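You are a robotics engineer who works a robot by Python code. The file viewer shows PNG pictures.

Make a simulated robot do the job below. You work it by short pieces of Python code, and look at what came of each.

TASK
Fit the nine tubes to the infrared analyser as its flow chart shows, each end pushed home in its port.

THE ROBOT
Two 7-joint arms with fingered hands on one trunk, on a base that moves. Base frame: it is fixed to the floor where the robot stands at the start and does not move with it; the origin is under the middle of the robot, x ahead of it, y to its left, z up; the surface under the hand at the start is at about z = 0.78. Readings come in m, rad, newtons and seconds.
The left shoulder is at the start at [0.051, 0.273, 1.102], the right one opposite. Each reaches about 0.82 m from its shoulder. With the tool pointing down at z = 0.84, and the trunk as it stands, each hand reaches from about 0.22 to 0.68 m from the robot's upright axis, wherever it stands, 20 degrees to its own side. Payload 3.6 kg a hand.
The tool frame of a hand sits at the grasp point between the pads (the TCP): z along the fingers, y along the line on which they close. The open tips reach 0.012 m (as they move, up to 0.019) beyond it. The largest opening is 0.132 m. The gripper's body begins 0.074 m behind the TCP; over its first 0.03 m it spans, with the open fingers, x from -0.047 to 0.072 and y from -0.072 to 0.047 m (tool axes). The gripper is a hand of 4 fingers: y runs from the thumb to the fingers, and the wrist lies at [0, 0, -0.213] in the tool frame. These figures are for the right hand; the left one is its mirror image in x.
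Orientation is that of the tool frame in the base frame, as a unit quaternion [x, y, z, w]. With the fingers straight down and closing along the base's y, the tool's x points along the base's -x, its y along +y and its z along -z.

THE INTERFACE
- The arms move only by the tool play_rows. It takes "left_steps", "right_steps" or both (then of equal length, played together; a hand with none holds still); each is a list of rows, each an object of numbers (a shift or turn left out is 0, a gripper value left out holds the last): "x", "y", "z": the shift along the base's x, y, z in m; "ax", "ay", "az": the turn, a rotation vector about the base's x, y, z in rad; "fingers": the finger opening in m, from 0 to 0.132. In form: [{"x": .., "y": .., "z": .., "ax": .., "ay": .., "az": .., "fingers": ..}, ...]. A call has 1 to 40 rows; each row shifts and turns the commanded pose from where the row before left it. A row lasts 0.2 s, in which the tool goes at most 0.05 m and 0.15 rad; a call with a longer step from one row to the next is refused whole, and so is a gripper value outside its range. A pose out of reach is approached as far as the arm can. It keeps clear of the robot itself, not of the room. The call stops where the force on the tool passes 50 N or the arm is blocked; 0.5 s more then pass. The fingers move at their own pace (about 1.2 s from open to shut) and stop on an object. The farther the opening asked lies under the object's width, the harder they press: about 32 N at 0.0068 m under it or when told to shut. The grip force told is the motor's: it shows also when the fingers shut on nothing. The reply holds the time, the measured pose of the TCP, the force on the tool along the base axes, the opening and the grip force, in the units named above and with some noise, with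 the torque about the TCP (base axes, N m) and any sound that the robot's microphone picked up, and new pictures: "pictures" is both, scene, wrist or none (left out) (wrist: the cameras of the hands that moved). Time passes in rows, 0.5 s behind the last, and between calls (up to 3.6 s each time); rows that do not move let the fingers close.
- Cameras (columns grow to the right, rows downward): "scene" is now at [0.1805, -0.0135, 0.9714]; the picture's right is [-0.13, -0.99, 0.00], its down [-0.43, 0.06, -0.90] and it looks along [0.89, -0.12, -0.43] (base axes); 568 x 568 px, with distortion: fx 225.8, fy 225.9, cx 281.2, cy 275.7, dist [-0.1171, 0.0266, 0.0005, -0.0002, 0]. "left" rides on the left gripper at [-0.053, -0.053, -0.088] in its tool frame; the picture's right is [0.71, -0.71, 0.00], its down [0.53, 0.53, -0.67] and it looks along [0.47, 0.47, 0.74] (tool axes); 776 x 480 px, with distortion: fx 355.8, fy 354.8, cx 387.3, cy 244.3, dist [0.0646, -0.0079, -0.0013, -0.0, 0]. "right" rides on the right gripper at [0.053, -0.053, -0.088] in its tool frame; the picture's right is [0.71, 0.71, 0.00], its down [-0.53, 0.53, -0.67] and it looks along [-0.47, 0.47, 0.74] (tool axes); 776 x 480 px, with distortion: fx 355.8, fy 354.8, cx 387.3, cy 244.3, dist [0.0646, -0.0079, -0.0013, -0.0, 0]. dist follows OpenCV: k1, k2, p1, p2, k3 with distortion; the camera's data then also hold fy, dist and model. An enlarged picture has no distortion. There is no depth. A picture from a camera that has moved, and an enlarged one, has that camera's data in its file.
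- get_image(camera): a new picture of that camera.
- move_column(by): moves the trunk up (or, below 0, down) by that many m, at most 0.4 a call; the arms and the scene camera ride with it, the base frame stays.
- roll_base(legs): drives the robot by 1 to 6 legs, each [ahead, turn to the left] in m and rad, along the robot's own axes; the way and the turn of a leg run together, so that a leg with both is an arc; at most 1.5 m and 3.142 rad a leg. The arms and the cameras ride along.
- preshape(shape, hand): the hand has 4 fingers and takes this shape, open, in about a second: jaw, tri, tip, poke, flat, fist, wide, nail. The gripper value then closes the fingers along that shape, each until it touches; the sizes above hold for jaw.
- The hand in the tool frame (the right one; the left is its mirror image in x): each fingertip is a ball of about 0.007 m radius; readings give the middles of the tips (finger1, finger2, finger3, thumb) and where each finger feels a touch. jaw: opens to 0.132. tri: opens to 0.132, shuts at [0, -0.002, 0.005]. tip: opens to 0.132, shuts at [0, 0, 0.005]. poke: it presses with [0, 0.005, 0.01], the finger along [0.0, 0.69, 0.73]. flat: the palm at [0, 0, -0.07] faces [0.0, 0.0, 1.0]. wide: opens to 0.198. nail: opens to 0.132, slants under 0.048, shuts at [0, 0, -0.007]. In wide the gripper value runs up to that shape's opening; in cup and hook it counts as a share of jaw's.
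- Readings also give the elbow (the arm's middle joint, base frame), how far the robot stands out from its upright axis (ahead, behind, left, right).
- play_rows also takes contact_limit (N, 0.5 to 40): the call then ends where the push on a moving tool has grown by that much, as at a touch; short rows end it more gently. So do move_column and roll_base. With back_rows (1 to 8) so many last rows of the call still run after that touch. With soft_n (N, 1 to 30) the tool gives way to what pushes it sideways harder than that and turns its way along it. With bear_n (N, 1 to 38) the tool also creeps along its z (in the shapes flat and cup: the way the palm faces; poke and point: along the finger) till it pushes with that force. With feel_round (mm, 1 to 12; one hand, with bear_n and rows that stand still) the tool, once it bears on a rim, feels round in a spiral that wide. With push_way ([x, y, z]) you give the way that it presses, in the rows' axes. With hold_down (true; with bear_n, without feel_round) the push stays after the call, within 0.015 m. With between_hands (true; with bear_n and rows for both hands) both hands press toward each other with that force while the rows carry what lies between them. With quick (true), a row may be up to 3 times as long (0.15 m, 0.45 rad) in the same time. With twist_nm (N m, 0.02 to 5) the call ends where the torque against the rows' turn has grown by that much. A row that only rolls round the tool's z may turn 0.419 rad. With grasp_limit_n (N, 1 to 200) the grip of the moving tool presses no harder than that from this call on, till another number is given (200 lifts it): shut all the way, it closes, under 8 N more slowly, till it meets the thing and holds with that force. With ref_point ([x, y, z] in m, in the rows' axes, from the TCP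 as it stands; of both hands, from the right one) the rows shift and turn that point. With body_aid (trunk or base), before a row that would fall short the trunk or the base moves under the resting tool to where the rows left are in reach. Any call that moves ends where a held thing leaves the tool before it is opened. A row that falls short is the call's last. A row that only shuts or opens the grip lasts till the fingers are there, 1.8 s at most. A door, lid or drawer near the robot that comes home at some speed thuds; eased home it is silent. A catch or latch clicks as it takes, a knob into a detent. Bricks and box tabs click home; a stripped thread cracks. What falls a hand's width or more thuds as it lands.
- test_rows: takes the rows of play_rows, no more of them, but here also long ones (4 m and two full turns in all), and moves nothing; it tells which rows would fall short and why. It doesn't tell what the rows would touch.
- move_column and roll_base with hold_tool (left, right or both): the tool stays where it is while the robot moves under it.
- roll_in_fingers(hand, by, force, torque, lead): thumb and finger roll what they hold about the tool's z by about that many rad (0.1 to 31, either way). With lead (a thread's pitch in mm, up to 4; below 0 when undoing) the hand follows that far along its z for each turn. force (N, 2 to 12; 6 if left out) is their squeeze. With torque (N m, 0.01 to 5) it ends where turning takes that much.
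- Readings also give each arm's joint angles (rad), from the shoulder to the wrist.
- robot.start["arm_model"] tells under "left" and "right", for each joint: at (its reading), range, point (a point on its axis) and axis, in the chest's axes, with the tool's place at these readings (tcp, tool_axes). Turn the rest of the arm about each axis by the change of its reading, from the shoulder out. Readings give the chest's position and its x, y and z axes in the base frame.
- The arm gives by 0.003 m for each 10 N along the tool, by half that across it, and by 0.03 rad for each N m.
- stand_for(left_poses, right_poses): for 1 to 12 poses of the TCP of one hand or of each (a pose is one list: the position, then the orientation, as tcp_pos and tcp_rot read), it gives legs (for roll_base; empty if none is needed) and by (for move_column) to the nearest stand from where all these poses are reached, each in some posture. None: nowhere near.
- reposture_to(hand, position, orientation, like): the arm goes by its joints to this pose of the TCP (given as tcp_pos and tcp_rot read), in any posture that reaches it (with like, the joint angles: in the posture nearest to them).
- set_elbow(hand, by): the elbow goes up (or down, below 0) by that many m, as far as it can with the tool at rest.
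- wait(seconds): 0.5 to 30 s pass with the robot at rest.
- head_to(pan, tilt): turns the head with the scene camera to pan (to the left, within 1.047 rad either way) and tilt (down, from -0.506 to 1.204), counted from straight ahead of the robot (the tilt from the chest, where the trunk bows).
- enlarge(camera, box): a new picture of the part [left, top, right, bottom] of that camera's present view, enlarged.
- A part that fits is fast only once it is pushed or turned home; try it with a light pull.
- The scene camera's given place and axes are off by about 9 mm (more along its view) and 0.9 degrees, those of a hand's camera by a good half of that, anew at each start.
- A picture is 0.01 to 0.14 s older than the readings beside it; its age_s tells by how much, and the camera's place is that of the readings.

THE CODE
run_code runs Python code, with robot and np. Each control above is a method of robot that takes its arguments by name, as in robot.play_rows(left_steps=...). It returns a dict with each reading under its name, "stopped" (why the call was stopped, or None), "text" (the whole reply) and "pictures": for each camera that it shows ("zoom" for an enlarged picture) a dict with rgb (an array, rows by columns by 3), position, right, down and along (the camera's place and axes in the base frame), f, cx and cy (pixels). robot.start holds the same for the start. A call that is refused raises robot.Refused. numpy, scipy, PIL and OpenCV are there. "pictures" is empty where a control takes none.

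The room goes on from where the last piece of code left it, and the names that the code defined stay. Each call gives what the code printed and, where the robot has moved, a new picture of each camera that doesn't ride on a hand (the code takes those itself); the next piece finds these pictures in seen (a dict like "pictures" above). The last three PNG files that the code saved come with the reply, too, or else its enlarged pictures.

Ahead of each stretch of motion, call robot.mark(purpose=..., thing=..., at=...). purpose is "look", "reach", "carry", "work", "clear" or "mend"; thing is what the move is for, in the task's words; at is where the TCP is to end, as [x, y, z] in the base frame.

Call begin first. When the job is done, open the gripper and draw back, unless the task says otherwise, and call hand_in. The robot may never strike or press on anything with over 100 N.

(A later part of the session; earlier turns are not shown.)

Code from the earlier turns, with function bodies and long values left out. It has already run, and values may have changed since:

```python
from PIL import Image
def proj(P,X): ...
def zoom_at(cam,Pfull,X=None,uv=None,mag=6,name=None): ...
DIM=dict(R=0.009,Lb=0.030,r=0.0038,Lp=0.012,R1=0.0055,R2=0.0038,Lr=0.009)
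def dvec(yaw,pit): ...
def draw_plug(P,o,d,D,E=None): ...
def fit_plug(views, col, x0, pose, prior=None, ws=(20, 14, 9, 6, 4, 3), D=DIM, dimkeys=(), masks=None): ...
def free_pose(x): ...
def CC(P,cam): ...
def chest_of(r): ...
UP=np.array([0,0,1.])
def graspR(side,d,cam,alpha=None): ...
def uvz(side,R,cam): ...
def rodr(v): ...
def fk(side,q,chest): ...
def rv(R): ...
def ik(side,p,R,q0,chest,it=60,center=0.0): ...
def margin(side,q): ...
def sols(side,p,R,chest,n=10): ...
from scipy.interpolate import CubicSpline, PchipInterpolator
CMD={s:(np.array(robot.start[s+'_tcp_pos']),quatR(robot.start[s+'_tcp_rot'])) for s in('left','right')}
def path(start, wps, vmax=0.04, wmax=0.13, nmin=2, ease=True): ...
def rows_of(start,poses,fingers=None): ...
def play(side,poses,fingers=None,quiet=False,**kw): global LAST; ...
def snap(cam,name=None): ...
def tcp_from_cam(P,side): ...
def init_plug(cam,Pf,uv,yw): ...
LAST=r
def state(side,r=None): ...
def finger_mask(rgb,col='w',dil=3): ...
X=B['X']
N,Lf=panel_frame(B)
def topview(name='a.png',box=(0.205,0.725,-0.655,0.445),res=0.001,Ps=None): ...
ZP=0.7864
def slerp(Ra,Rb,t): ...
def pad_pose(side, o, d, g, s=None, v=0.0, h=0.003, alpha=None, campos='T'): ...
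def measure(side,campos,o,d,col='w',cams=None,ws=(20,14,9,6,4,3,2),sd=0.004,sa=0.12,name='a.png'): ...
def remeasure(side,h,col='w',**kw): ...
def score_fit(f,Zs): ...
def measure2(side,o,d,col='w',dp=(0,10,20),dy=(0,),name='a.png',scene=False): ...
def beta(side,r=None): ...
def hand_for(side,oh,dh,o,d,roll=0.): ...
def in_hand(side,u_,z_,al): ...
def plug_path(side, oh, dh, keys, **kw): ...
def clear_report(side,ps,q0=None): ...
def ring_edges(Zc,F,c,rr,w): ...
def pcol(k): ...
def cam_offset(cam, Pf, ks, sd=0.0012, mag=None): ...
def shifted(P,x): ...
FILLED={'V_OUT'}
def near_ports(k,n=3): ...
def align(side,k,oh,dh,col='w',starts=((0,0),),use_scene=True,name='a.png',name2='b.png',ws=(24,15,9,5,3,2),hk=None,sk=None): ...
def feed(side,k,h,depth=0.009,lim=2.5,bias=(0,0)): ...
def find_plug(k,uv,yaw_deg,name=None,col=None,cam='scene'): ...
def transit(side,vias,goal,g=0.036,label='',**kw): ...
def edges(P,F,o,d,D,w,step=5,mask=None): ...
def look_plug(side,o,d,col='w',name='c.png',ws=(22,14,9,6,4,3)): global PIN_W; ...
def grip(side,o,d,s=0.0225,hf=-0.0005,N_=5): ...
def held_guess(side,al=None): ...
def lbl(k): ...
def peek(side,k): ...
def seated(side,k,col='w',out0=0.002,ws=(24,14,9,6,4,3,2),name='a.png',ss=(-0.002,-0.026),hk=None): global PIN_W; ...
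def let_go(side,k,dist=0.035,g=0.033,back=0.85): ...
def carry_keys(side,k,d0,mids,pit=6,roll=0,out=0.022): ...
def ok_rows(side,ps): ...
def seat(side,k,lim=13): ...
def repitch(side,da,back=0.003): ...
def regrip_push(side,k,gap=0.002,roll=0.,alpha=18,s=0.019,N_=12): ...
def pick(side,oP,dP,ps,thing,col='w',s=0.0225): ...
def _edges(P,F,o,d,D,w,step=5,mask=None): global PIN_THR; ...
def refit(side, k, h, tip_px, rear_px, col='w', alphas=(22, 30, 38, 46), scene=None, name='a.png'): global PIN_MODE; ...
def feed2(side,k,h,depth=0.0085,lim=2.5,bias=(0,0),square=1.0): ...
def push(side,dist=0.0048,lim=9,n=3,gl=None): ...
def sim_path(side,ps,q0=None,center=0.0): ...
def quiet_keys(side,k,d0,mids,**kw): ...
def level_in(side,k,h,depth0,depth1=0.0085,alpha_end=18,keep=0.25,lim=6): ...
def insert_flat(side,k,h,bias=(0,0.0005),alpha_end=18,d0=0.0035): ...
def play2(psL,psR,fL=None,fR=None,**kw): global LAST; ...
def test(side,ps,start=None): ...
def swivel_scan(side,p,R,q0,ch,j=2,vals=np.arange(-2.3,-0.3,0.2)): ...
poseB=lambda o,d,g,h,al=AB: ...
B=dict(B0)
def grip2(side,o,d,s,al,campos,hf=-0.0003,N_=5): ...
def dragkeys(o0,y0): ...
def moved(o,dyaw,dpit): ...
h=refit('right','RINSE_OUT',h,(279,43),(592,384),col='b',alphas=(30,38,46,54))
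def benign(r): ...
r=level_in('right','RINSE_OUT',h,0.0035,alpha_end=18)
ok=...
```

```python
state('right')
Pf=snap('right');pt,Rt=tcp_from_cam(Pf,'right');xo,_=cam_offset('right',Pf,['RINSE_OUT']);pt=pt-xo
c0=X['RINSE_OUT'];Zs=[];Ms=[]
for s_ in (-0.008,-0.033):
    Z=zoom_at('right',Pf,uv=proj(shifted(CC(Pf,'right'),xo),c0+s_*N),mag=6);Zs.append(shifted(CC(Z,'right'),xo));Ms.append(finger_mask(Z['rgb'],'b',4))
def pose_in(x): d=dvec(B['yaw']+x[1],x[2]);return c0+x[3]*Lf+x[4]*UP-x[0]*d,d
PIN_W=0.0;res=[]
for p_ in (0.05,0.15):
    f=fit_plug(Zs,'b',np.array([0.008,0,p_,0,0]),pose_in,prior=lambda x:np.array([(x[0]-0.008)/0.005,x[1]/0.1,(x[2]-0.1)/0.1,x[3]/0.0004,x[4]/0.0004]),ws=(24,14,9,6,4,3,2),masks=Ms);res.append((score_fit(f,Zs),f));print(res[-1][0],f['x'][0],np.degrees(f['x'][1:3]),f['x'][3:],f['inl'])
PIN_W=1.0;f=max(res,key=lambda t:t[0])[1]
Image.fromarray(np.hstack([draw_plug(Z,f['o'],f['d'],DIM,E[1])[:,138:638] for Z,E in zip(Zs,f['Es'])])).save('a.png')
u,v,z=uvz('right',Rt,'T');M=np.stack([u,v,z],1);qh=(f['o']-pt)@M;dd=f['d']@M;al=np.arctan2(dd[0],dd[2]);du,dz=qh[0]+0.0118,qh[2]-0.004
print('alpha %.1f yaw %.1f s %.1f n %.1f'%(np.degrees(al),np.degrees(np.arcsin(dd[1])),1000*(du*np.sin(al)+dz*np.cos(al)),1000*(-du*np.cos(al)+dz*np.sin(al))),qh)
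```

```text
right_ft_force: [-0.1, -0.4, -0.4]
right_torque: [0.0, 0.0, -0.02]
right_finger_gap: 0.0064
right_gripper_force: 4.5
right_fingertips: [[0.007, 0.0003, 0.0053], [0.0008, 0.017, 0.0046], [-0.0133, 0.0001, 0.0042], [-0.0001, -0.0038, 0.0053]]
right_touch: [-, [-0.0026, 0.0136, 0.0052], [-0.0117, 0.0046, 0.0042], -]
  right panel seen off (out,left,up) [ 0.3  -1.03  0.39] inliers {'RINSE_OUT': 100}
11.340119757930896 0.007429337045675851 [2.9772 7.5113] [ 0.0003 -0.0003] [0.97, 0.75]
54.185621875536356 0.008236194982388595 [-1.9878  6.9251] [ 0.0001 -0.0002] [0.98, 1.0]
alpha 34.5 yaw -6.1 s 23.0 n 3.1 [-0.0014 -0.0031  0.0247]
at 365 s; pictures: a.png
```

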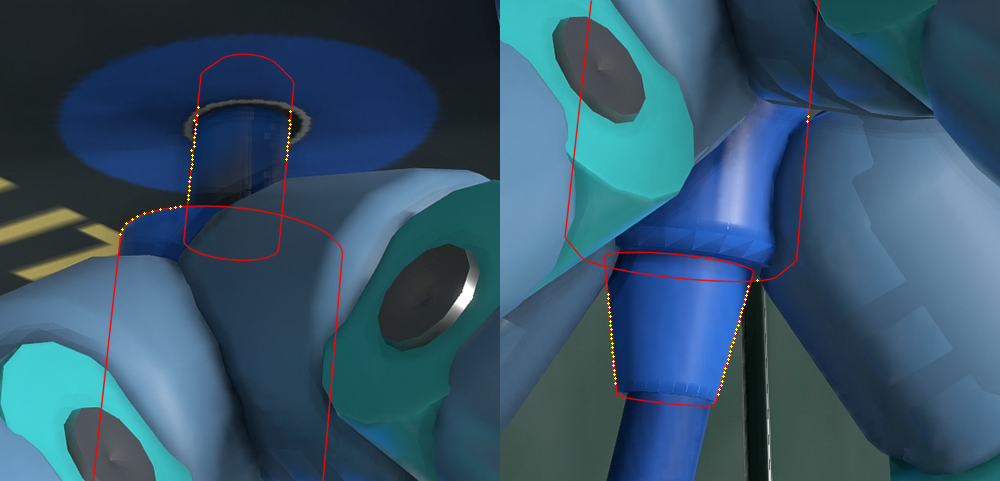

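```python
def pinched(side,r=None):
    r=r or LAST;C=r.get(side+'_touch');idx=(1,2) if side=='right' else (1,2)
    return C is not None and all(isinstance(C[i],(list,tuple,np.ndarray)) and len(C[i])==3 for i in idx)
print(pinched('right'))
CMD['right']=(pt,Rt);h2=dict(oh=(f['o']-pt)@Rt,dh=f['d']@Rt)
p0,R0=CMD['right'];u,v,z=uvz('right',R0,'T');piv=p0-0.011*u+0.0045*z;d=f['d'];L=(X['RINSE_OUT']-piv)@d
lat=(d-(d@N)*N)*L*0.7;a0=np.arcsin(-(z@np.cross(N,v)));da=a0-np.radians(19);print(lat,np.degrees(da))
ps=[]
for a,b in((0.35,0.0012),(0.75,0.0032),(1,0.0052)):
    Q=rodr(-v*da*a);ps.append((piv+lat*a+N*b+Q@(p0-piv),Q@R0))
r=play('right',ps,contact_limit=6);beta('right')
if not r['stopped']:
    ok=push('right',0.0068,lim=13,n=3,gl=10);beta('right')
    if ok: FILLED.add('RINSE_OUT')
peek('right','RINSE_OUT')
```

```text
True
[-0.     -0.0007  0.0026] 12.73903556592398
t=366.3 right pos [ 0.5891 -0.3866  0.9599] err(mm) [-2.9  1.1 -1.8] rot err [   9.  124. -158.] F [-0.2, -0.9, -0.2] gap 0.0068 grip 5.0 | stopped: stopped in row 2 (right hand): the held thing left the tool; the commanded pose is now the measured one
    right_touch: [-, [-0.003, 0.0136, 0.0048], [-0.0116, 0.0044, 0.0041], -]
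    stopped in row 2 (right hand): the held thing left the tool; the commanded pose is now the measured one
[(1, 'tip u,z', np.float64(-11.5), np.float64(4.6), 'touch', np.float64(-11.7), np.float64(4.8)), (2, 'tip u,z', np.float64(-9.5), np.float64(4.2), 'touch', np.float64(-11.3), np.float64(4.1))]
at 368 s; pictures: scene, b.png
```

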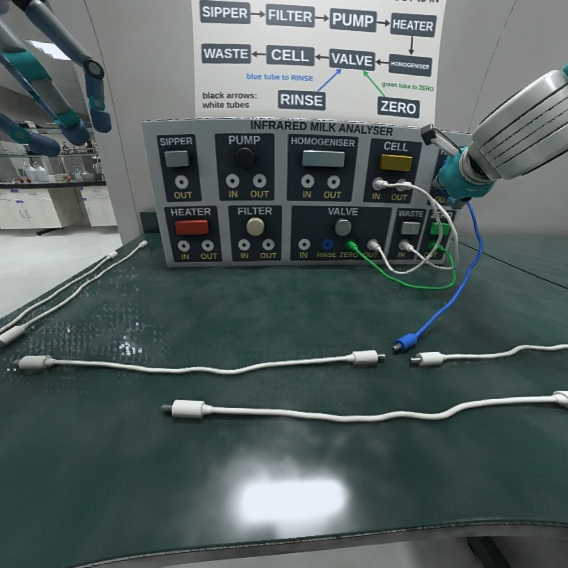

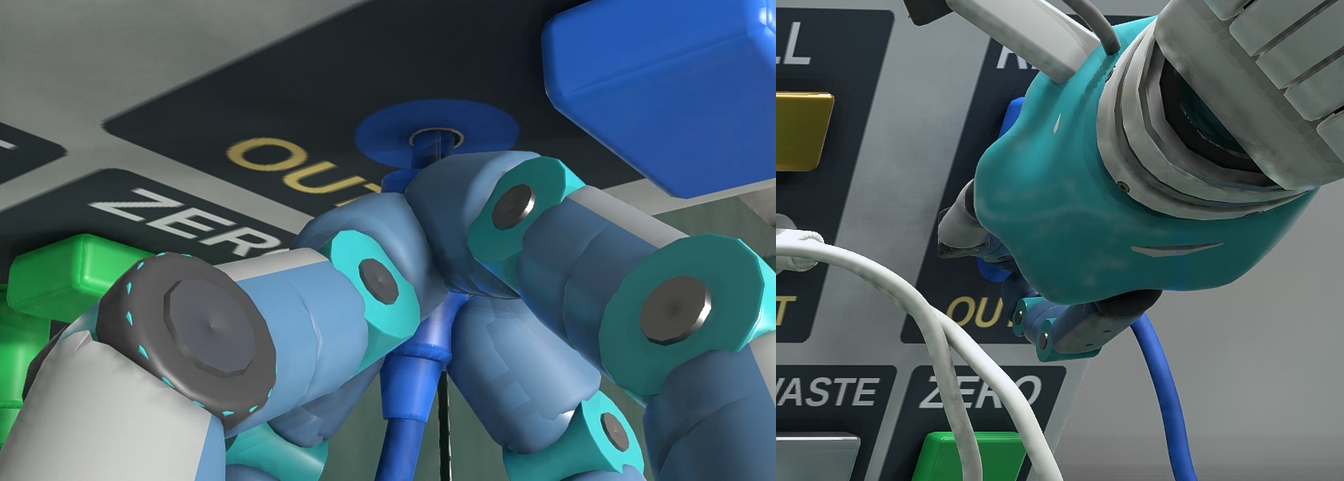

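```python
goal=ps[-1]
def resume(side,goal,n=2,tries=3,**kw):
    for i in range(tries):
        p0,R0=CMD[side];ps=[(p0+(goal[0]-p0)*(j+1)/n,slerp(R0,goal[1],(j+1)/n)) for j in range(n)]
        r=play(side,ps,**kw);beta(side)
        if not(r['stopped'] and 'left the tool' in r['stopped'] and pinched(side)): return r
        if np.linalg.norm(CMD[side][0]-goal[0])<0.0015 and np.linalg.norm(rv(CMD[side][1]@goal[1].T))<0.03: return r
    return r
r=resume('right',goal,n=2,tries=1,contact_limit=6,grasp_limit_n=10)
state('right');peek('right','RINSE_OUT')
```

```text
t=372.4 right pos [ 0.5911 -0.3882  0.9607] err(mm) [-0.9 -0.5 -1. ] rot err [ 2.  0. -2.] F [-2.9, 0.2, -1.0] gap 0.0054 grip 10.0 | stopped: None
    right_touch: [-, [-0.0025, 0.0142, 0.0057], [-0.0126, 0.0037, 0.006], -]
[(1, 'tip u,z', np.float64(-11.5), np.float64(4.6), 'touch', np.float64(-11.8), np.float64(5.7)), (2, 'tip u,z', np.float64(-9.5), np.float64(4.2), 'touch', np.float64(-11.5), np.float64(6.0))]
right_ft_force: [-2.9, 0.2, -1.0]
right_torque: [0.01, 0.06, -0.05]
right_finger_gap: 0.0054
right_gripper_force: 10.0
right_fingertips: [[0.0079, 0.0002, 0.0059], [0.0008, 0.017, 0.0046], [-0.0133, 0.0001, 0.0042], [0.0001, -0.0009, 0.003]]
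right_touch: [-, [-0.0025, 0.0142, 0.0057], [-0.0126, 0.0037, 0.006], -]
at 373 s; pictures: scene, b.png
```

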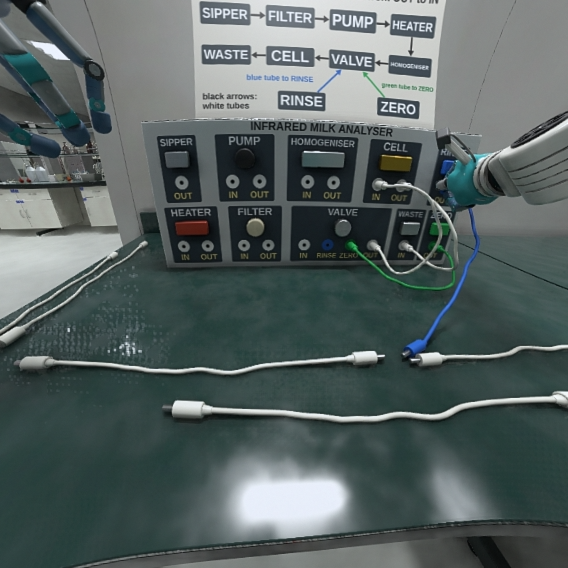

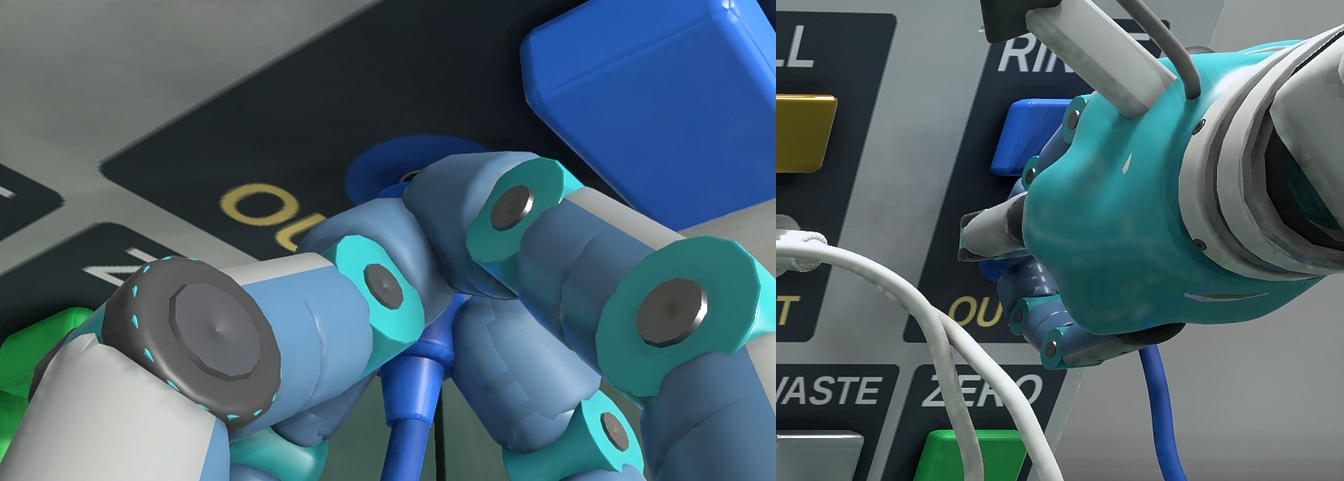

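```python
ok=push('right',0.0068,lim=11,n=3);beta('right')
if ok: FILLED.add('RINSE_OUT')
peek('right','RINSE_OUT')
```

```text
t=373.5 right pos [ 0.5966 -0.3878  0.9619] err(mm) [-2.2  0.3  0.2] rot err [ 2. -1. -2.] F [-8.2, 0.3, 2.1] gap 0.0061 grip 10.0 | stopped: None
    right_touch: [-, [-0.0034, 0.0135, 0.0058], [-0.0114, 0.0039, 0.0075], -]
  no snap
[(1, 'tip u,z', np.float64(-11.5), np.float64(4.6), 'touch', np.float64(-12.0), np.float64(5.8)), (2, 'tip u,z', np.float64(-9.3), np.float64(3.1), 'touch', np.float64(-10.8), np.float64(7.5))]
at 374 s; pictures: scene, b.png
```

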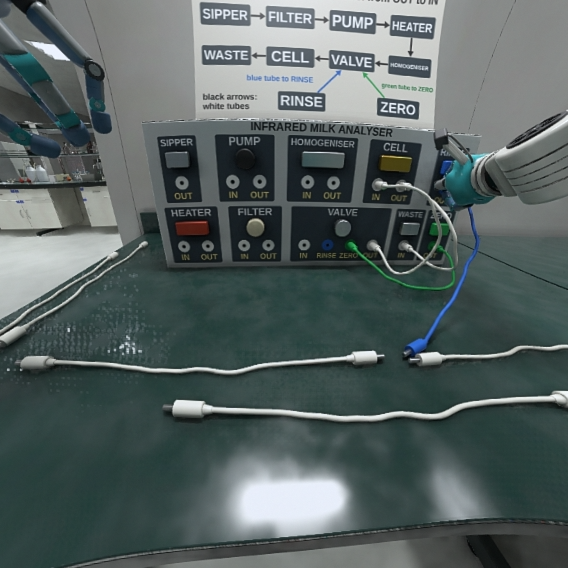

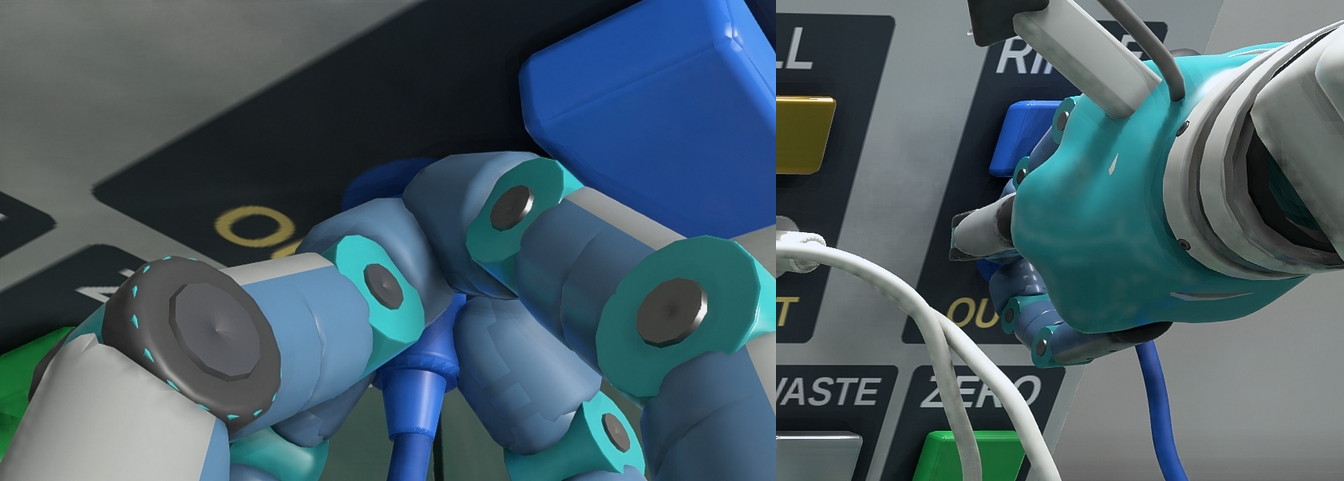

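```python
ok=push('right',0.003,lim=6,n=2,gl=12);beta('right')
if ok: FILLED.add('RINSE_OUT')
peek('right','RINSE_OUT')
```

```text
t=374.6 right pos [ 0.5982 -0.3881  0.9617] err(mm) [-3.6  0.2  0. ] rot err [ 1. -0. -6.] F [-11.1, -1.2, 3.9] gap 0.0062 grip 12.4 | stopped: None
    right_touch: [-, [-0.0023, 0.0156, 0.0065], [-0.0114, 0.004, 0.0084], -]
    heard: snap
  SNAP
[(1, 'tip u,z', np.float64(-11.5), np.float64(4.6), 'touch', np.float64(-12.7), np.float64(6.5)), (2, 'tip u,z', np.float64(-9.3), np.float64(3.1), 'touch', np.float64(-10.9), np.float64(8.4))]
at 375 s; pictures: scene, b.png
```

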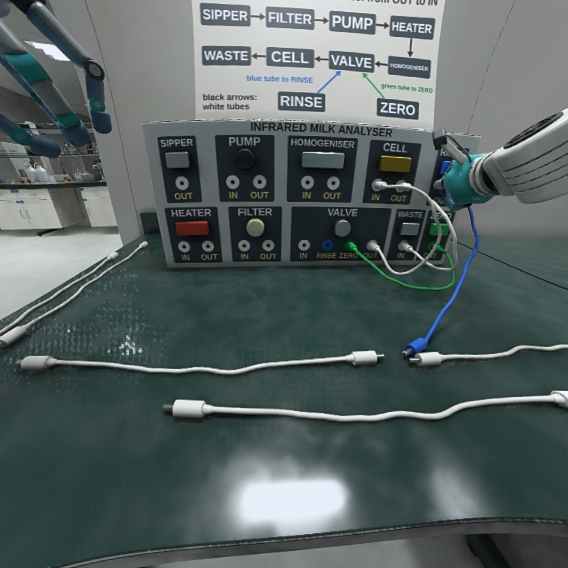

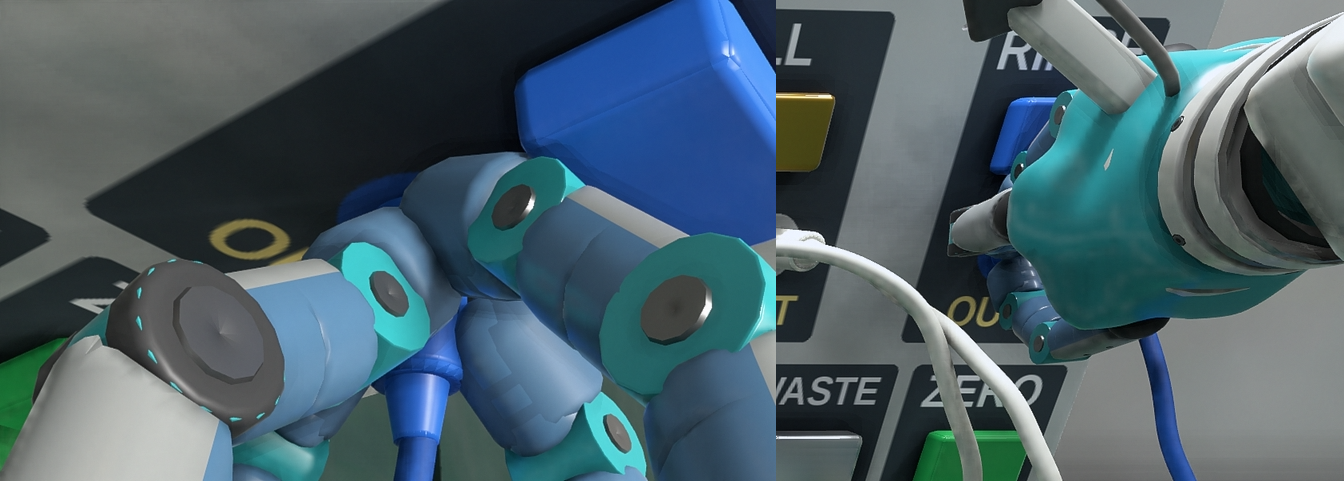

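```python
r=let_go('right','RINSE_OUT',dist=0.075,back=0.75)
Ps=snap('scene');Z=zoom_at('scene',Ps,uv=(440,310),mag=3,name='b.png');snap('right','c.png');topview('a.png');
```

```text
t=376.1 right pos [ 0.5419 -0.364   0.9767] err(mm) [-0.8  0.9  0.6] rot err [ 2. -3.  1.] F [-0.1, 1.5, 0.4] gap 0.0355 grip 0.1 | stopped: None
at 376 s; pictures: scene, b.png, c.png, a.png
```

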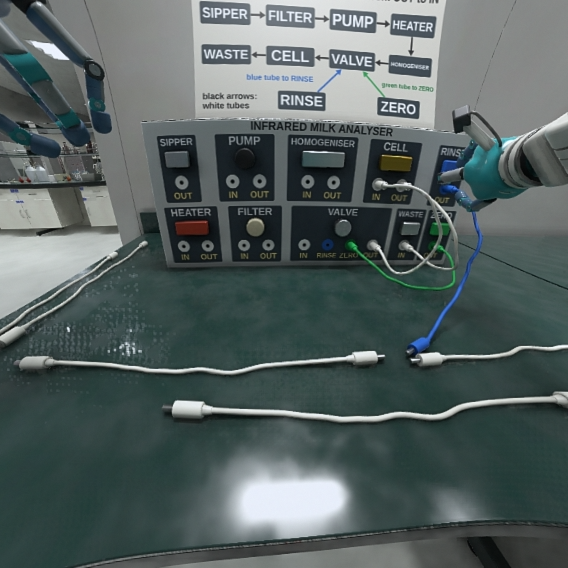

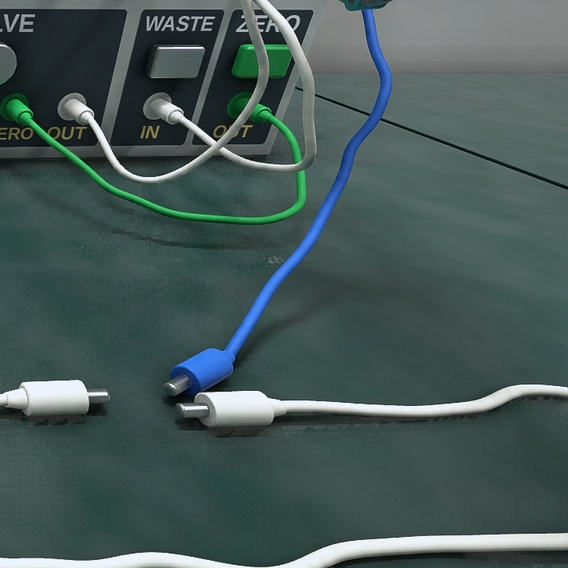

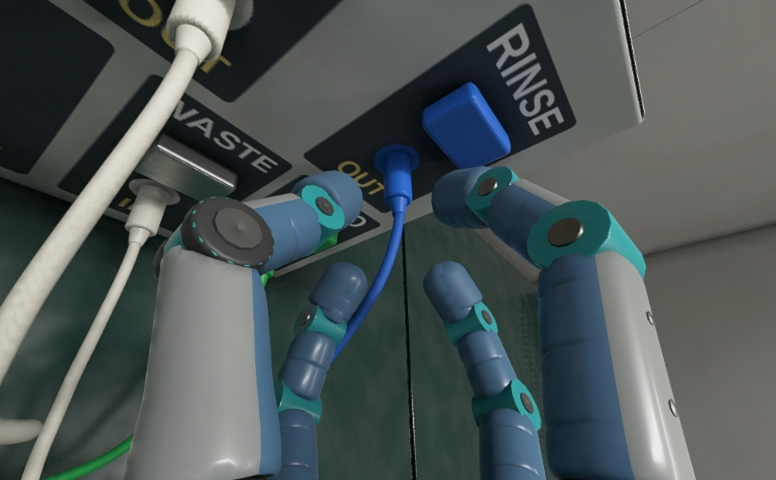

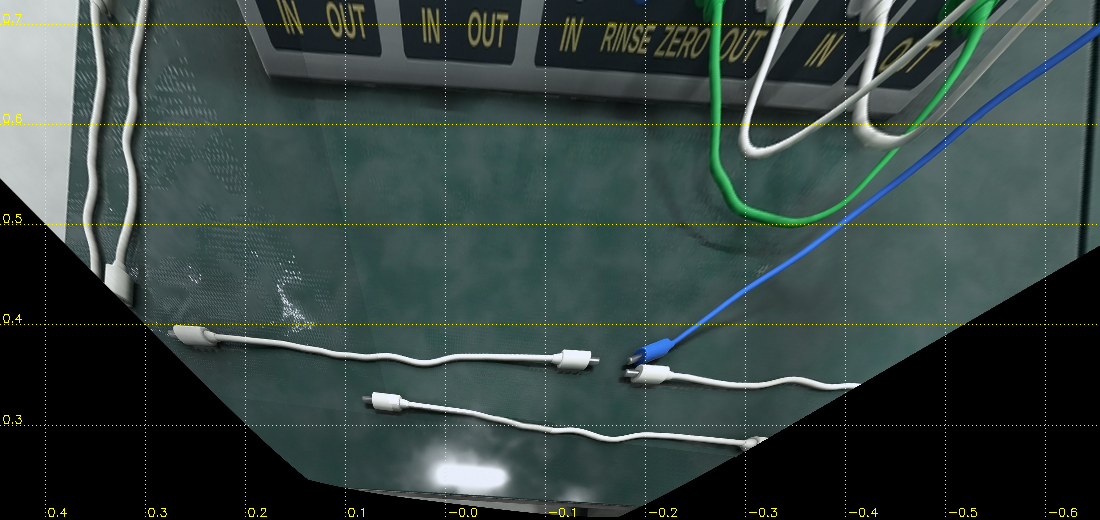

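```python
Ps=snap('scene');Z=zoom_at('scene',Ps,uv=(425,348),mag=6);Zc=CC(Z,'scene')
o0,d0=init_plug('scene',Ps,(417,347),np.radians(120))
res=[]
for pit in (0,-0.15):
    f=fit_plug([Zc],'b',np.r_[o0,np.radians(120),pit],free_pose,prior=lambda x:np.array([(x[2]-ZP)/0.0007,(x[4]-pit)/0.15,(x[3]-np.radians(120))/0.3]),ws=(20,14,9,6,4,3));print(f['o'],np.degrees(f['x'][3:]),f['med'],f['inl']);res.append(f)
fBF=res[-1];im=draw_plug(Zc,f['o'],f['d'],DIM,f['Es'][0][1]);Image.fromarray(im).resize((1136,1136),Image.LANCZOS).save('a.png')
o3,d3=find_plug('T3L',(431,358),85)
```

```text
[ 0.3648 -0.1876  0.7859] [106.9968  -8.799 ] [0.39] [0.84]
[ 0.3661 -0.1914  0.7864] [111.3683   0.2137] [0.17] [0.98]
T3L o [ 0.3502 -0.1893  0.786 ] yaw,pitch [85.8 -0.1] [0.28] [0.98] moved(mm) [-1.   3.5 -0.3]
at 376 s; pictures: a.png
```

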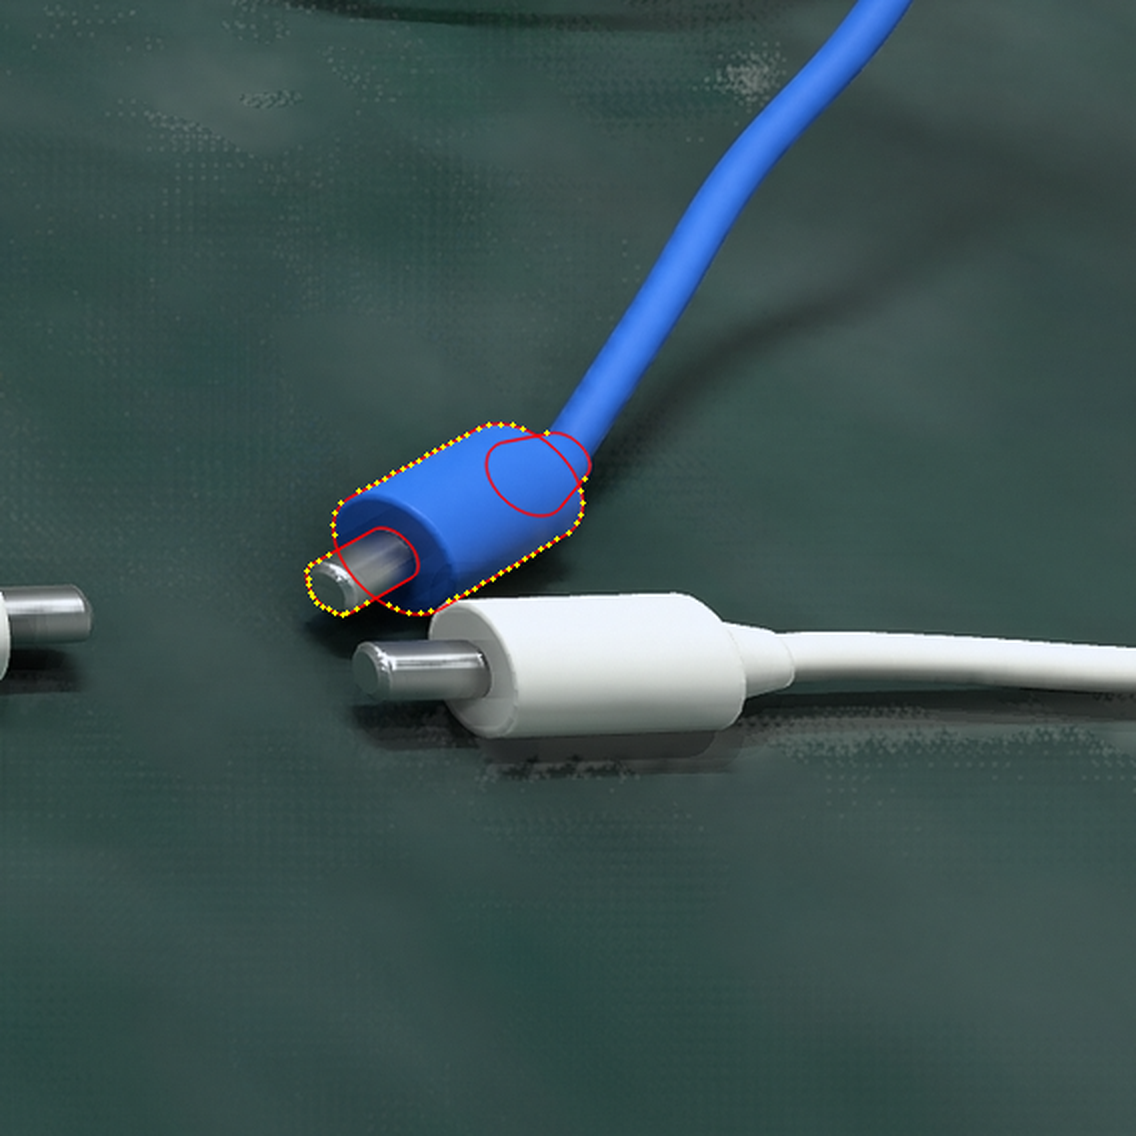

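```python
oP=fBF['o'].copy();oP[2]=ZP;dP=dvec(fBF['x'][3],0)
hov=pad_pose('right',oP,dP,0.033,s=0.04,h=0.014)
ps=transit('right',[((0.50,-0.335,1.015),0.18),((0.425,-0.26,0.985),0.58),((0.378,-0.215,0.89),0.93)],hov)
Q=sim_path('right',ps);print(Q[::2].round(2));print(np.array([p-0.213*R[:,2] for p,R in ps])[::2].round(3))
if ok_rows('right',ps):
    robot.mark(purpose='reach',thing='blue tube, end for VALVE RINSE',at=pad_pose('right',oP,dP,0.017,h=0)[0].tolist())
    r=play('right',ps,fingers=0.032);print(r['right_joint angles'])
    if not r['stopped']:
        oP2,dP2,f=look_plug('right',oP,dP,col='b',ws=(40,26,14,9,6,4,3));snap('right','b.png')
```

```text
n 18 wrist min z 0.946, min to panel 0.178 | palm min z 0.865 | cam min z 0.943, to panel 0.152
right hand would fall short: row 6, 7, 8, 9, 10, 11, 12, 13, 14 (row 6: joint 3, 7 at its end (1 is at the shoulder); short by 0.015 m and 0.122 rad; another posture of the arm reaches the last pose; with body_aid the robot looks for a place from which the rows are in reach)
[[ 1.97  1.32 -2.26  2.32  0.1  -1.38 -2.61  1.  ]
 [ 2.17  1.56 -2.31  2.44  0.21 -1.04 -2.85  1.  ]
 [ 2.46  1.64 -2.57  2.45  0.32 -0.7  -3.    0.  ]
 [ 2.41  1.62 -2.57  2.44  0.31 -0.48 -3.    0.  ]
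 [ 2.35  1.58 -2.57  2.37  0.25 -0.17 -3.    0.  ]
 [ 2.27  1.69 -2.37  2.27 -0.81  0.4  -1.97  1.  ]
 [ 2.    1.59 -2.18  2.17 -0.47  0.56 -2.37  1.  ]
 [ 1.78  1.42 -2.08  1.99 -0.3   0.76 -2.63  1.  ]
 [ 1.58  1.26 -2.05  1.8  -0.24  0.88 -2.82  1.  ]]
[[ 0.335 -0.303  1.034]
 [ 0.306 -0.327  1.09 ]
 [ 0.294 -0.349  1.113]
 [ 0.296 -0.366  1.124]
 [ 0.311 -0.378  1.125]
 [ 0.336 -0.385  1.114]
 [ 0.365 -0.381  1.082]
 [ 0.407 -0.376  1.03 ]
 [ 0.436 -0.38   0.958]]
at 376 s; pictures: scene
```

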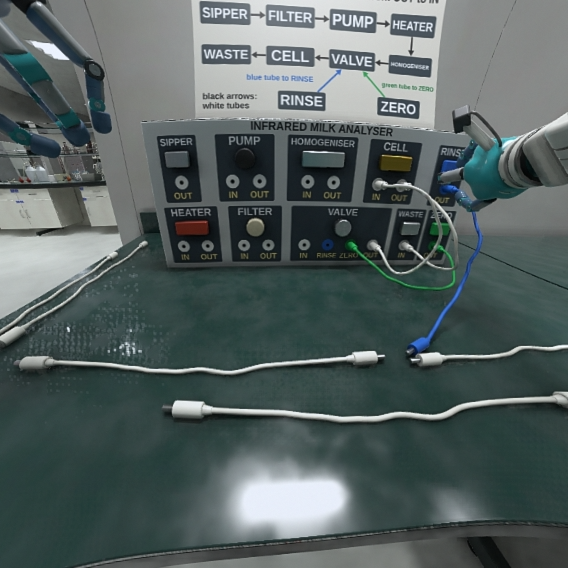

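```python
ch=chest_of(LAST);print(LAST['right_joint angles'])
print([(q.round(2).tolist(),round(margin('right',q),2)) for q in sols('right',*hov,ch,n=14)])
def HR(side,yaw,al,roll=0.):
    d=dvec(np.radians(yaw),0);return rodr(d*np.radians(roll))@graspR(side,d,'T',np.radians(al))
def tshort(side,ps):
    t=robot.test_rows(**{side+'_steps':rows_of(CMD[side],ps[:40])})['text'].split('\n')[0];return t
for name,vias in {'a':[((0.51,-0.345,1.01),HR('right',0,32,-25)),((0.47,-0.29,1.01),HR('right',25,45,0)),((0.41,-0.235,0.95),HR('right',75,45,0))],
                  'b':[((0.51,-0.345,1.01),HR('right',0,38,-25)),((0.47,-0.29,1.0),HR('right',25,55,0)),((0.41,-0.235,0.94),HR('right',75,55,0))],
                  'c':[((0.51,-0.345,1.01),HR('right',5,25,-20)),((0.46,-0.27,1.0),HR('right',35,28,10)),((0.41,-0.22,0.95),HR('right',80,28,10))]}.items():
    ps=path(CMD['right'],[(np.array(v[0]),v[1]) for v in vias]+[hov]);print(name,len(ps),tshort('right',ps)[:200]);print(sim_path('right',ps)[::3].round(2))
```

```text
[1.922, 1.262, -2.251, 2.285, 0.094, -1.464, -2.566]
[([0.69, 1.14, -0.8, 1.75, -0.97, 1.27, -2.26], 0.74), ([0.64, 1.1, -0.72, 1.75, 2.12, -1.32, 0.91], 0.69), ([1.86, 1.02, -2.57, 1.74, -2.86, -0.91, -0.14], 0.0), ([1.86, 1.02, -2.57, 1.74, 0.28, 0.91, 3.0], 0.0), ([1.77, -0.17, 2.4, 1.75, 1.61, 2.01, 2.28], 0.0)]
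a 23 right hand would fall short: row 10, 11, 12, 13, 14, 15, 16, 17, 18, 19, 20, 21 (row 10: joint 3, 7 at its end (1 is at the shoulder); short by 0.005 m and 0.07 rad; another posture of the arm reaches
[[ 1.94  1.29 -2.23  2.3   0.15 -1.43 -2.56  1.  ]
 [ 2.08  1.44 -2.12  2.37  0.51 -1.24 -2.52  1.  ]
 [ 2.17  1.61 -2.1   2.37  0.84 -0.9  -2.74  1.  ]
 [ 2.57  1.56 -2.57  2.31  1.21 -0.45 -3.    0.  ]
 [ 2.44  1.5  -2.57  2.36  0.94 -0.21 -3.    0.  ]
 [ 2.23  1.58 -2.36  2.18 -0.58  0.47 -1.81  1.  ]
 [ 1.84  1.48 -2.11  2.03 -0.34  0.68 -2.38  1.  ]
 [ 1.54  1.27 -2.    1.79 -0.27  0.88 -2.78  1.  ]]
b 23 right hand would fall short: row 9, 10, 11, 12, 13, 14, 15, 16, 17, 18, 19, 20, 21, 22 (row 9: joint 3, 7 at its end (1 is at the shoulder); short by 0.005 m and 0.052 rad; another posture of the arm 
[[ 1.95  1.29 -2.23  2.29  0.17 -1.43 -2.57  1.  ]
 [ 2.1   1.41 -2.11  2.33  0.64 -1.25 -2.58  1.  ]
 [ 2.19  1.54 -2.07  2.3   1.05 -0.96 -2.85  1.  ]
 [ 2.57  1.4  -2.57  2.28  1.36 -0.51 -3.    0.  ]
 [ 2.46  1.35 -2.57  2.36  1.06 -0.31 -3.    0.  ]
 [ 2.32  1.32 -2.57  2.37  0.7  -0.11 -3.    0.  ]
 [ 1.93  1.42 -2.21  2.03 -0.41  0.65 -2.3   1.  ]
 [ 1.56  1.26 -2.02  1.79 -0.27  0.87 -2.78  1.  ]]
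c 23 right hand would fall short: row 12 (row 12: joint 3, 7 at its end (1 is at the shoulder); short by 0.007 m and 0.07 rad; another posture of the arm reaches the last pose; with body_aid the robot look
[[ 1.94  1.3  -2.24  2.3   0.11 -1.41 -2.55  1.  ]
 [ 2.04  1.53 -2.17  2.39  0.27 -1.11 -2.47  1.  ]
 [ 2.08  1.72 -2.15  2.41  0.41 -0.71 -2.51  1.  ]
 [ 2.11  1.78 -2.22  2.36  0.64 -0.27 -2.67  1.  ]
 [ 2.29  1.68 -2.51  2.24  0.23  0.2  -2.35  1.  ]
 [ 2.07  1.55 -2.37  2.09  0.22  0.56 -2.54  1.  ]
 [ 1.91  1.38 -2.32  1.92  0.12  0.81 -2.76  1.  ]
 [ 1.73  1.18 -2.29  1.77 -0.01  0.88 -3.    1.  ]]
at 376 s; pictures: scene
```

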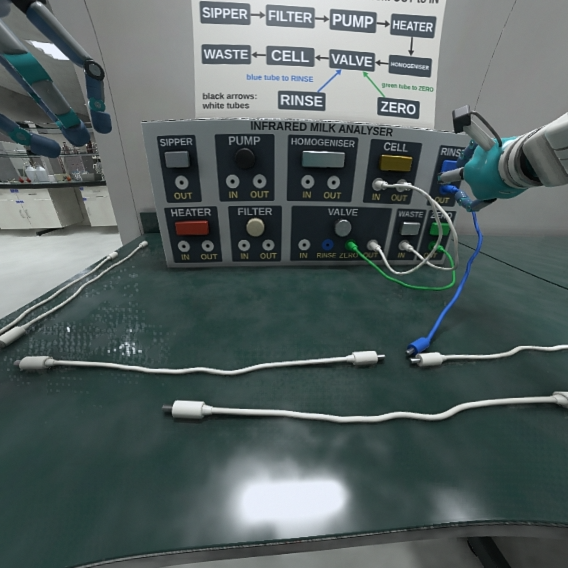

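```python
q0=np.array(LAST['right_joint angles'])
def jshow(side,q0,q1,n=9):
    for t in np.linspace(0,1,n):
        p,R,pts,ax=fk(side,q0+(q1-q0)*t,ch);u=uvz(side,R,'T')[0]
        print('%.2f'%t,'tcp',p.round(3),'palm',(p-0.09*R[:,2]).round(3),'cam',(p+0.084*u-0.098*R[:,2]).round(3),'wrist',pts[5].round(3),'elbow',pts[3].round(3))
for hh in (0.06,0.12):
    g_=pad_pose('right',oP,dP,0.033,s=0.04,h=hh);q1,ok=ik('right',*g_,[0.8,1.14,-0.9,1.75,-0.97,1.27,-2.26],ch);print(hh,q1.round(2),ok);jshow('right',q0,q1)
```

```text
0.06 [ 0.79  1.22 -0.83  1.81 -0.88  1.26 -2.21] True
0.00 tcp [ 0.541 -0.364  0.979] palm [ 0.457 -0.335  0.996] cam [ 0.481 -0.272  1.047] wrist [ 0.343 -0.296  1.02 ] elbow [ 0.251 -0.491  1.212]
0.12 tcp [ 0.563 -0.283  0.953] palm [ 0.477 -0.285  0.979] cam [ 0.485 -0.228  1.04 ] wrist [ 0.359 -0.288  1.014] elbow [ 0.258 -0.496  1.187]
0.25 tcp [ 0.562 -0.209  0.941] palm [ 0.483 -0.24   0.97 ] cam [ 0.48  -0.192  1.039] wrist [ 0.374 -0.283  1.009] elbow [ 0.261 -0.502  1.161]
0.38 tcp [ 0.543 -0.153  0.937] palm [ 0.478 -0.208  0.966] cam [ 0.467 -0.169  1.04 ] wrist [ 0.389 -0.283  1.006] elbow [ 0.261 -0.508  1.135]
0.50 tcp [ 0.512 -0.12   0.934] palm [ 0.466 -0.192  0.963] cam [ 0.451 -0.16   1.04 ] wrist [ 0.403 -0.289  1.004] elbow [ 0.256 -0.515  1.109]
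0.62 tcp [ 0.477 -0.112  0.926] palm [ 0.452 -0.192  0.958] cam [ 0.434 -0.165  1.035] wrist [ 0.416 -0.302  1.001] elbow [ 0.248 -0.522  1.084]
0.75 tcp [ 0.442 -0.128  0.91 ] palm [ 0.436 -0.21   0.947] cam [ 0.417 -0.182  1.025] wrist [ 0.428 -0.321  0.999] elbow [ 0.237 -0.53   1.061]
0.88 tcp [ 0.41  -0.166  0.888] palm [ 0.421 -0.243  0.933] cam [ 0.403 -0.21   1.009] wrist [ 0.436 -0.348  0.996] elbow [ 0.221 -0.537  1.039]
1.00 tcp [ 0.378 -0.222  0.863] palm [ 0.404 -0.289  0.918] cam [ 0.388 -0.248  0.989] wrist [ 0.44  -0.381  0.992] elbow [ 0.203 -0.544  1.02 ]
0.12 [ 0.87  1.28 -0.78  1.86 -0.8   1.31 -2.12] True
0.00 tcp [ 0.541 -0.364  0.979] palm [ 0.457 -0.335  0.996] cam [ 0.481 -0.272  1.047] wrist [ 0.343 -0.296  1.02 ] elbow [ 0.251 -0.491  1.212]
0.12 tcp [ 0.563 -0.281  0.959] palm [ 0.477 -0.284  0.984] cam [ 0.485 -0.228  1.047] wrist [ 0.359 -0.287  1.019] elbow [ 0.256 -0.497  1.189]
0.25 tcp [ 0.562 -0.206  0.955] palm [ 0.483 -0.238  0.983] cam [ 0.48  -0.193  1.054] wrist [ 0.374 -0.282  1.021] elbow [ 0.258 -0.504  1.166]
0.38 tcp [ 0.542 -0.149  0.96 ] palm [ 0.478 -0.206  0.987] cam [ 0.468 -0.171  1.063] wrist [ 0.389 -0.283  1.024] elbow [ 0.256 -0.51   1.144]
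0.50 tcp [ 0.511 -0.116  0.966] palm [ 0.465 -0.19   0.993] cam [ 0.451 -0.162  1.071] wrist [ 0.403 -0.289  1.029] elbow [ 0.252 -0.518  1.122]
0.62 tcp [ 0.474 -0.109  0.966] palm [ 0.45  -0.191  0.995] cam [ 0.434 -0.167  1.074] wrist [ 0.416 -0.302  1.035] elbow [ 0.244 -0.525  1.101]
0.75 tcp [ 0.439 -0.126  0.958] palm [ 0.434 -0.209  0.993] cam [ 0.417 -0.183  1.071] wrist [ 0.427 -0.322  1.04 ] elbow [ 0.234 -0.533  1.081]
0.88 tcp [ 0.407 -0.165  0.942] palm [ 0.419 -0.242  0.986] cam [ 0.402 -0.211  1.062] wrist [ 0.436 -0.348  1.046] elbow [ 0.22  -0.541  1.063]
1.00 tcp [ 0.378 -0.222  0.923] palm [ 0.404 -0.289  0.978] cam [ 0.388 -0.248  1.049] wrist [ 0.44  -0.381  1.052] elbow [ 0.205 -0.549  1.047]
at 376 s; pictures: none, as the robot has not moved
```

```python
def jposes(side,qs,n=6):
    qs=np.array(qs);T=np.r_[0,np.cumsum(np.linalg.norm(np.diff(qs,axis=0),axis=1))];S=PchipInterpolator(T,qs)(np.linspace(0,T[-1],n*(len(qs)-1)+1))[1:]
    return [fk(side,q,ch)[:2] for q in S]
up1=(np.array([0.515,-0.335,1.03]),HR('right',-5,24,-42));qa,ok=ik('right',*up1,q0,ch)
g_=pad_pose('right',oP,dP,0.033,s=0.04,h=0.10);q1,ok=ik('right',*g_,[0.85,1.2,-0.85,1.8,-0.9,1.27,-2.2],ch)
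wps=[up1]+jposes('right',[qa,q1],8)[:-1]+[g_,hov]
ps=path(CMD['right'],wps);print(len(ps),tshort('right',ps)[:250]);print(np.array([p for p,R in ps])[::2].round(3))
jshow('right',qa,q1,7)
```

```text
25 every row is in reach
[[ 0.534 -0.36   0.992]
 [ 0.517 -0.323  1.029]
 [ 0.542 -0.27   1.019]
 [ 0.549 -0.218  1.018]
 [ 0.55  -0.17   1.019]
 [ 0.536 -0.129  1.023]
 [ 0.512 -0.101  1.023]
 [ 0.48  -0.094  1.015]
 [ 0.446 -0.107  0.991]
 [ 0.413 -0.147  0.954]
 [ 0.384 -0.208  0.92 ]
 [ 0.378 -0.222  0.856]
 [ 0.378 -0.222  0.817]]
0.00 tcp [ 0.515 -0.335  1.03 ] palm [ 0.435 -0.303  1.057] cam [ 0.467 -0.252  1.117] wrist [ 0.326 -0.26   1.094] elbow [ 0.232 -0.489  1.245]
0.17 tcp [ 0.55  -0.227  1.017] palm [ 0.466 -0.24   1.046] cam [ 0.477 -0.199  1.119] wrist [ 0.351 -0.257  1.086] elbow [ 0.246 -0.496  1.211]
0.33 tcp [ 0.542 -0.142  1.022] palm [ 0.471 -0.193  1.046] cam [ 0.467 -0.164  1.125] wrist [ 0.375 -0.262  1.078] elbow [ 0.252 -0.505  1.175]
0.50 tcp [ 0.505 -0.098  1.022] palm [ 0.459 -0.173  1.042] cam [ 0.447 -0.153  1.123] wrist [ 0.397 -0.275  1.07 ] elbow [ 0.252 -0.516  1.139]
0.67 tcp [ 0.459 -0.099  1.002] palm [ 0.441 -0.183  1.026] cam [ 0.424 -0.165  1.107] wrist [ 0.417 -0.299  1.059] elbow [ 0.243 -0.526  1.103]
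0.83 tcp [ 0.416 -0.142  0.958] palm [ 0.423 -0.223  0.995] cam [ 0.405 -0.198  1.074] wrist [ 0.432 -0.335  1.047] elbow [ 0.227 -0.537  1.07 ]
1.00 tcp [ 0.378 -0.222  0.903] palm [ 0.404 -0.289  0.958] cam [ 0.388 -0.248  1.029] wrist [ 0.44  -0.381  1.032] elbow [ 0.204 -0.548  1.04 ]
at 376 s; pictures: scene
```

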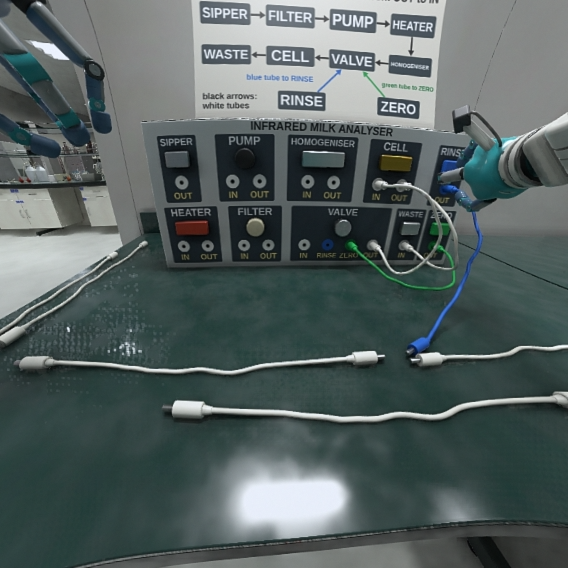

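```python
robot.mark(purpose='reach',thing='blue tube, end for VALVE RINSE',at=pad_pose('right',oP,dP,0.017,h=0)[0].tolist())
r=play('right',ps,fingers=0.032);print(r['right_joint angles'])
if not r['stopped']:
    snap('right','b.png');oP2,dP2,f=look_plug('right',oP,dP,col='b',ws=(40,26,14,9,6,4,3))
```

```text
t=381.5 right pos [ 0.379  -0.2232  0.8162] err(mm) [ 0.8 -0.8 -1.2] rot err [ 5.  1. -4.] F [-0.2, 0.8, 0.4] gap 0.0319 grip 0.1 | stopped: None
[1.079, 1.279, -1.377, 1.766, -0.649, 1.037, -2.499]
  plug [ 0.3657 -0.1923  0.786 ] yaw 111.3 134 [0.27] [0.99] vs expected mm [-0.3 -0.9 -0.4] | hand err [ 0.7 -0.1 -0.7]
at 381 s; pictures: scene, b.png, c.png
```

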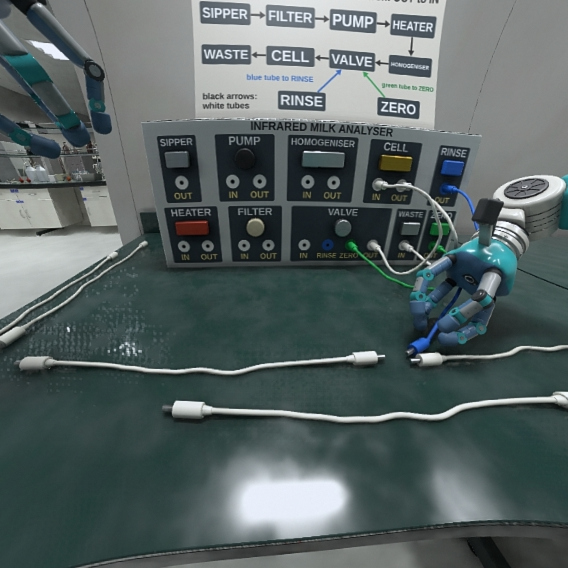

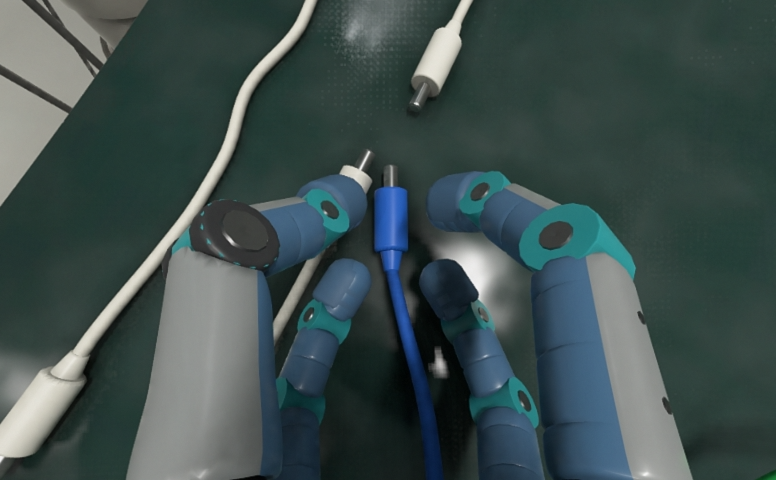

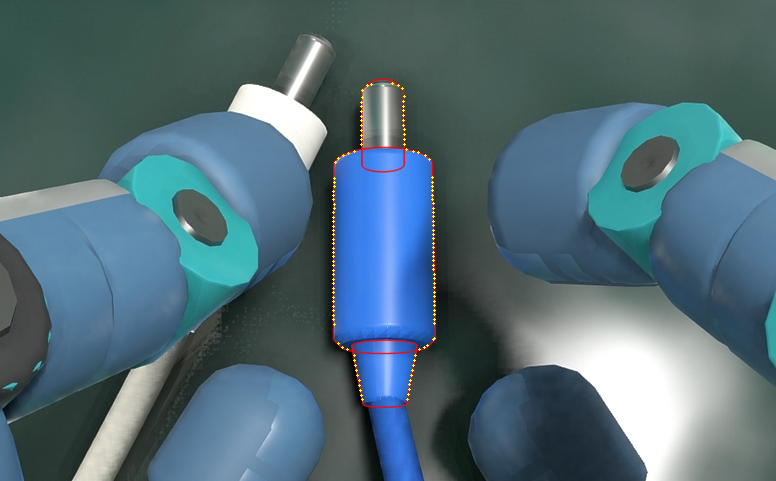

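```python
oP,dP=oP2,dP2
ps=[pad_pose('right',oP,dP,0.032,0.038,-0.0005,0.008),pad_pose('right',oP,dP,0.030,0.034,-0.0005,0.0035),pad_pose('right',oP,dP,0.029,0.028,-0.0005,0.0022),pad_pose('right',oP,dP,0.029,0.0235,-0.0003,0.002)]
r=play('right',ps,fingers=[None,0.029,None,None]);state('right')
oP2,dP2,f=look_plug('right',oP,dP,col='b');peek('right','V_RINSE');Ps=snap('scene');zoom_at('scene',Ps,uv=proj(CC(Ps,'scene'),oP-0.015*dP),mag=6,name='a.png');
```

```text
t=382.6 right pos [ 0.3722 -0.2066  0.8041] err(mm) [-0.2  2.   0.1] rot err [-4.  1.  9.] F [-1.1, -0.4, 0.5] gap 0.0287 grip 0.0 | stopped: None
right_ft_force: [-1.1, -0.4, 0.5]
right_torque: [-0.01, 0.01, -0.02]
right_finger_gap: 0.0287
right_gripper_force: 0.0
right_fingertips: [[0.0207, -0.0006, 0.005], [0.0001, 0.0216, 0.0047], [-0.0213, 0.0005, 0.0047], [-0.0001, -0.021, 0.0039]]
  plug [ 0.365  -0.1908  0.7863] yaw 111.2 162 [0.13] [0.99] vs expected mm [-0.8  1.5  0.1] | hand err [-1.1  1.7  0.6]
at 383 s; pictures: scene, c.png, b.png, a.png
```

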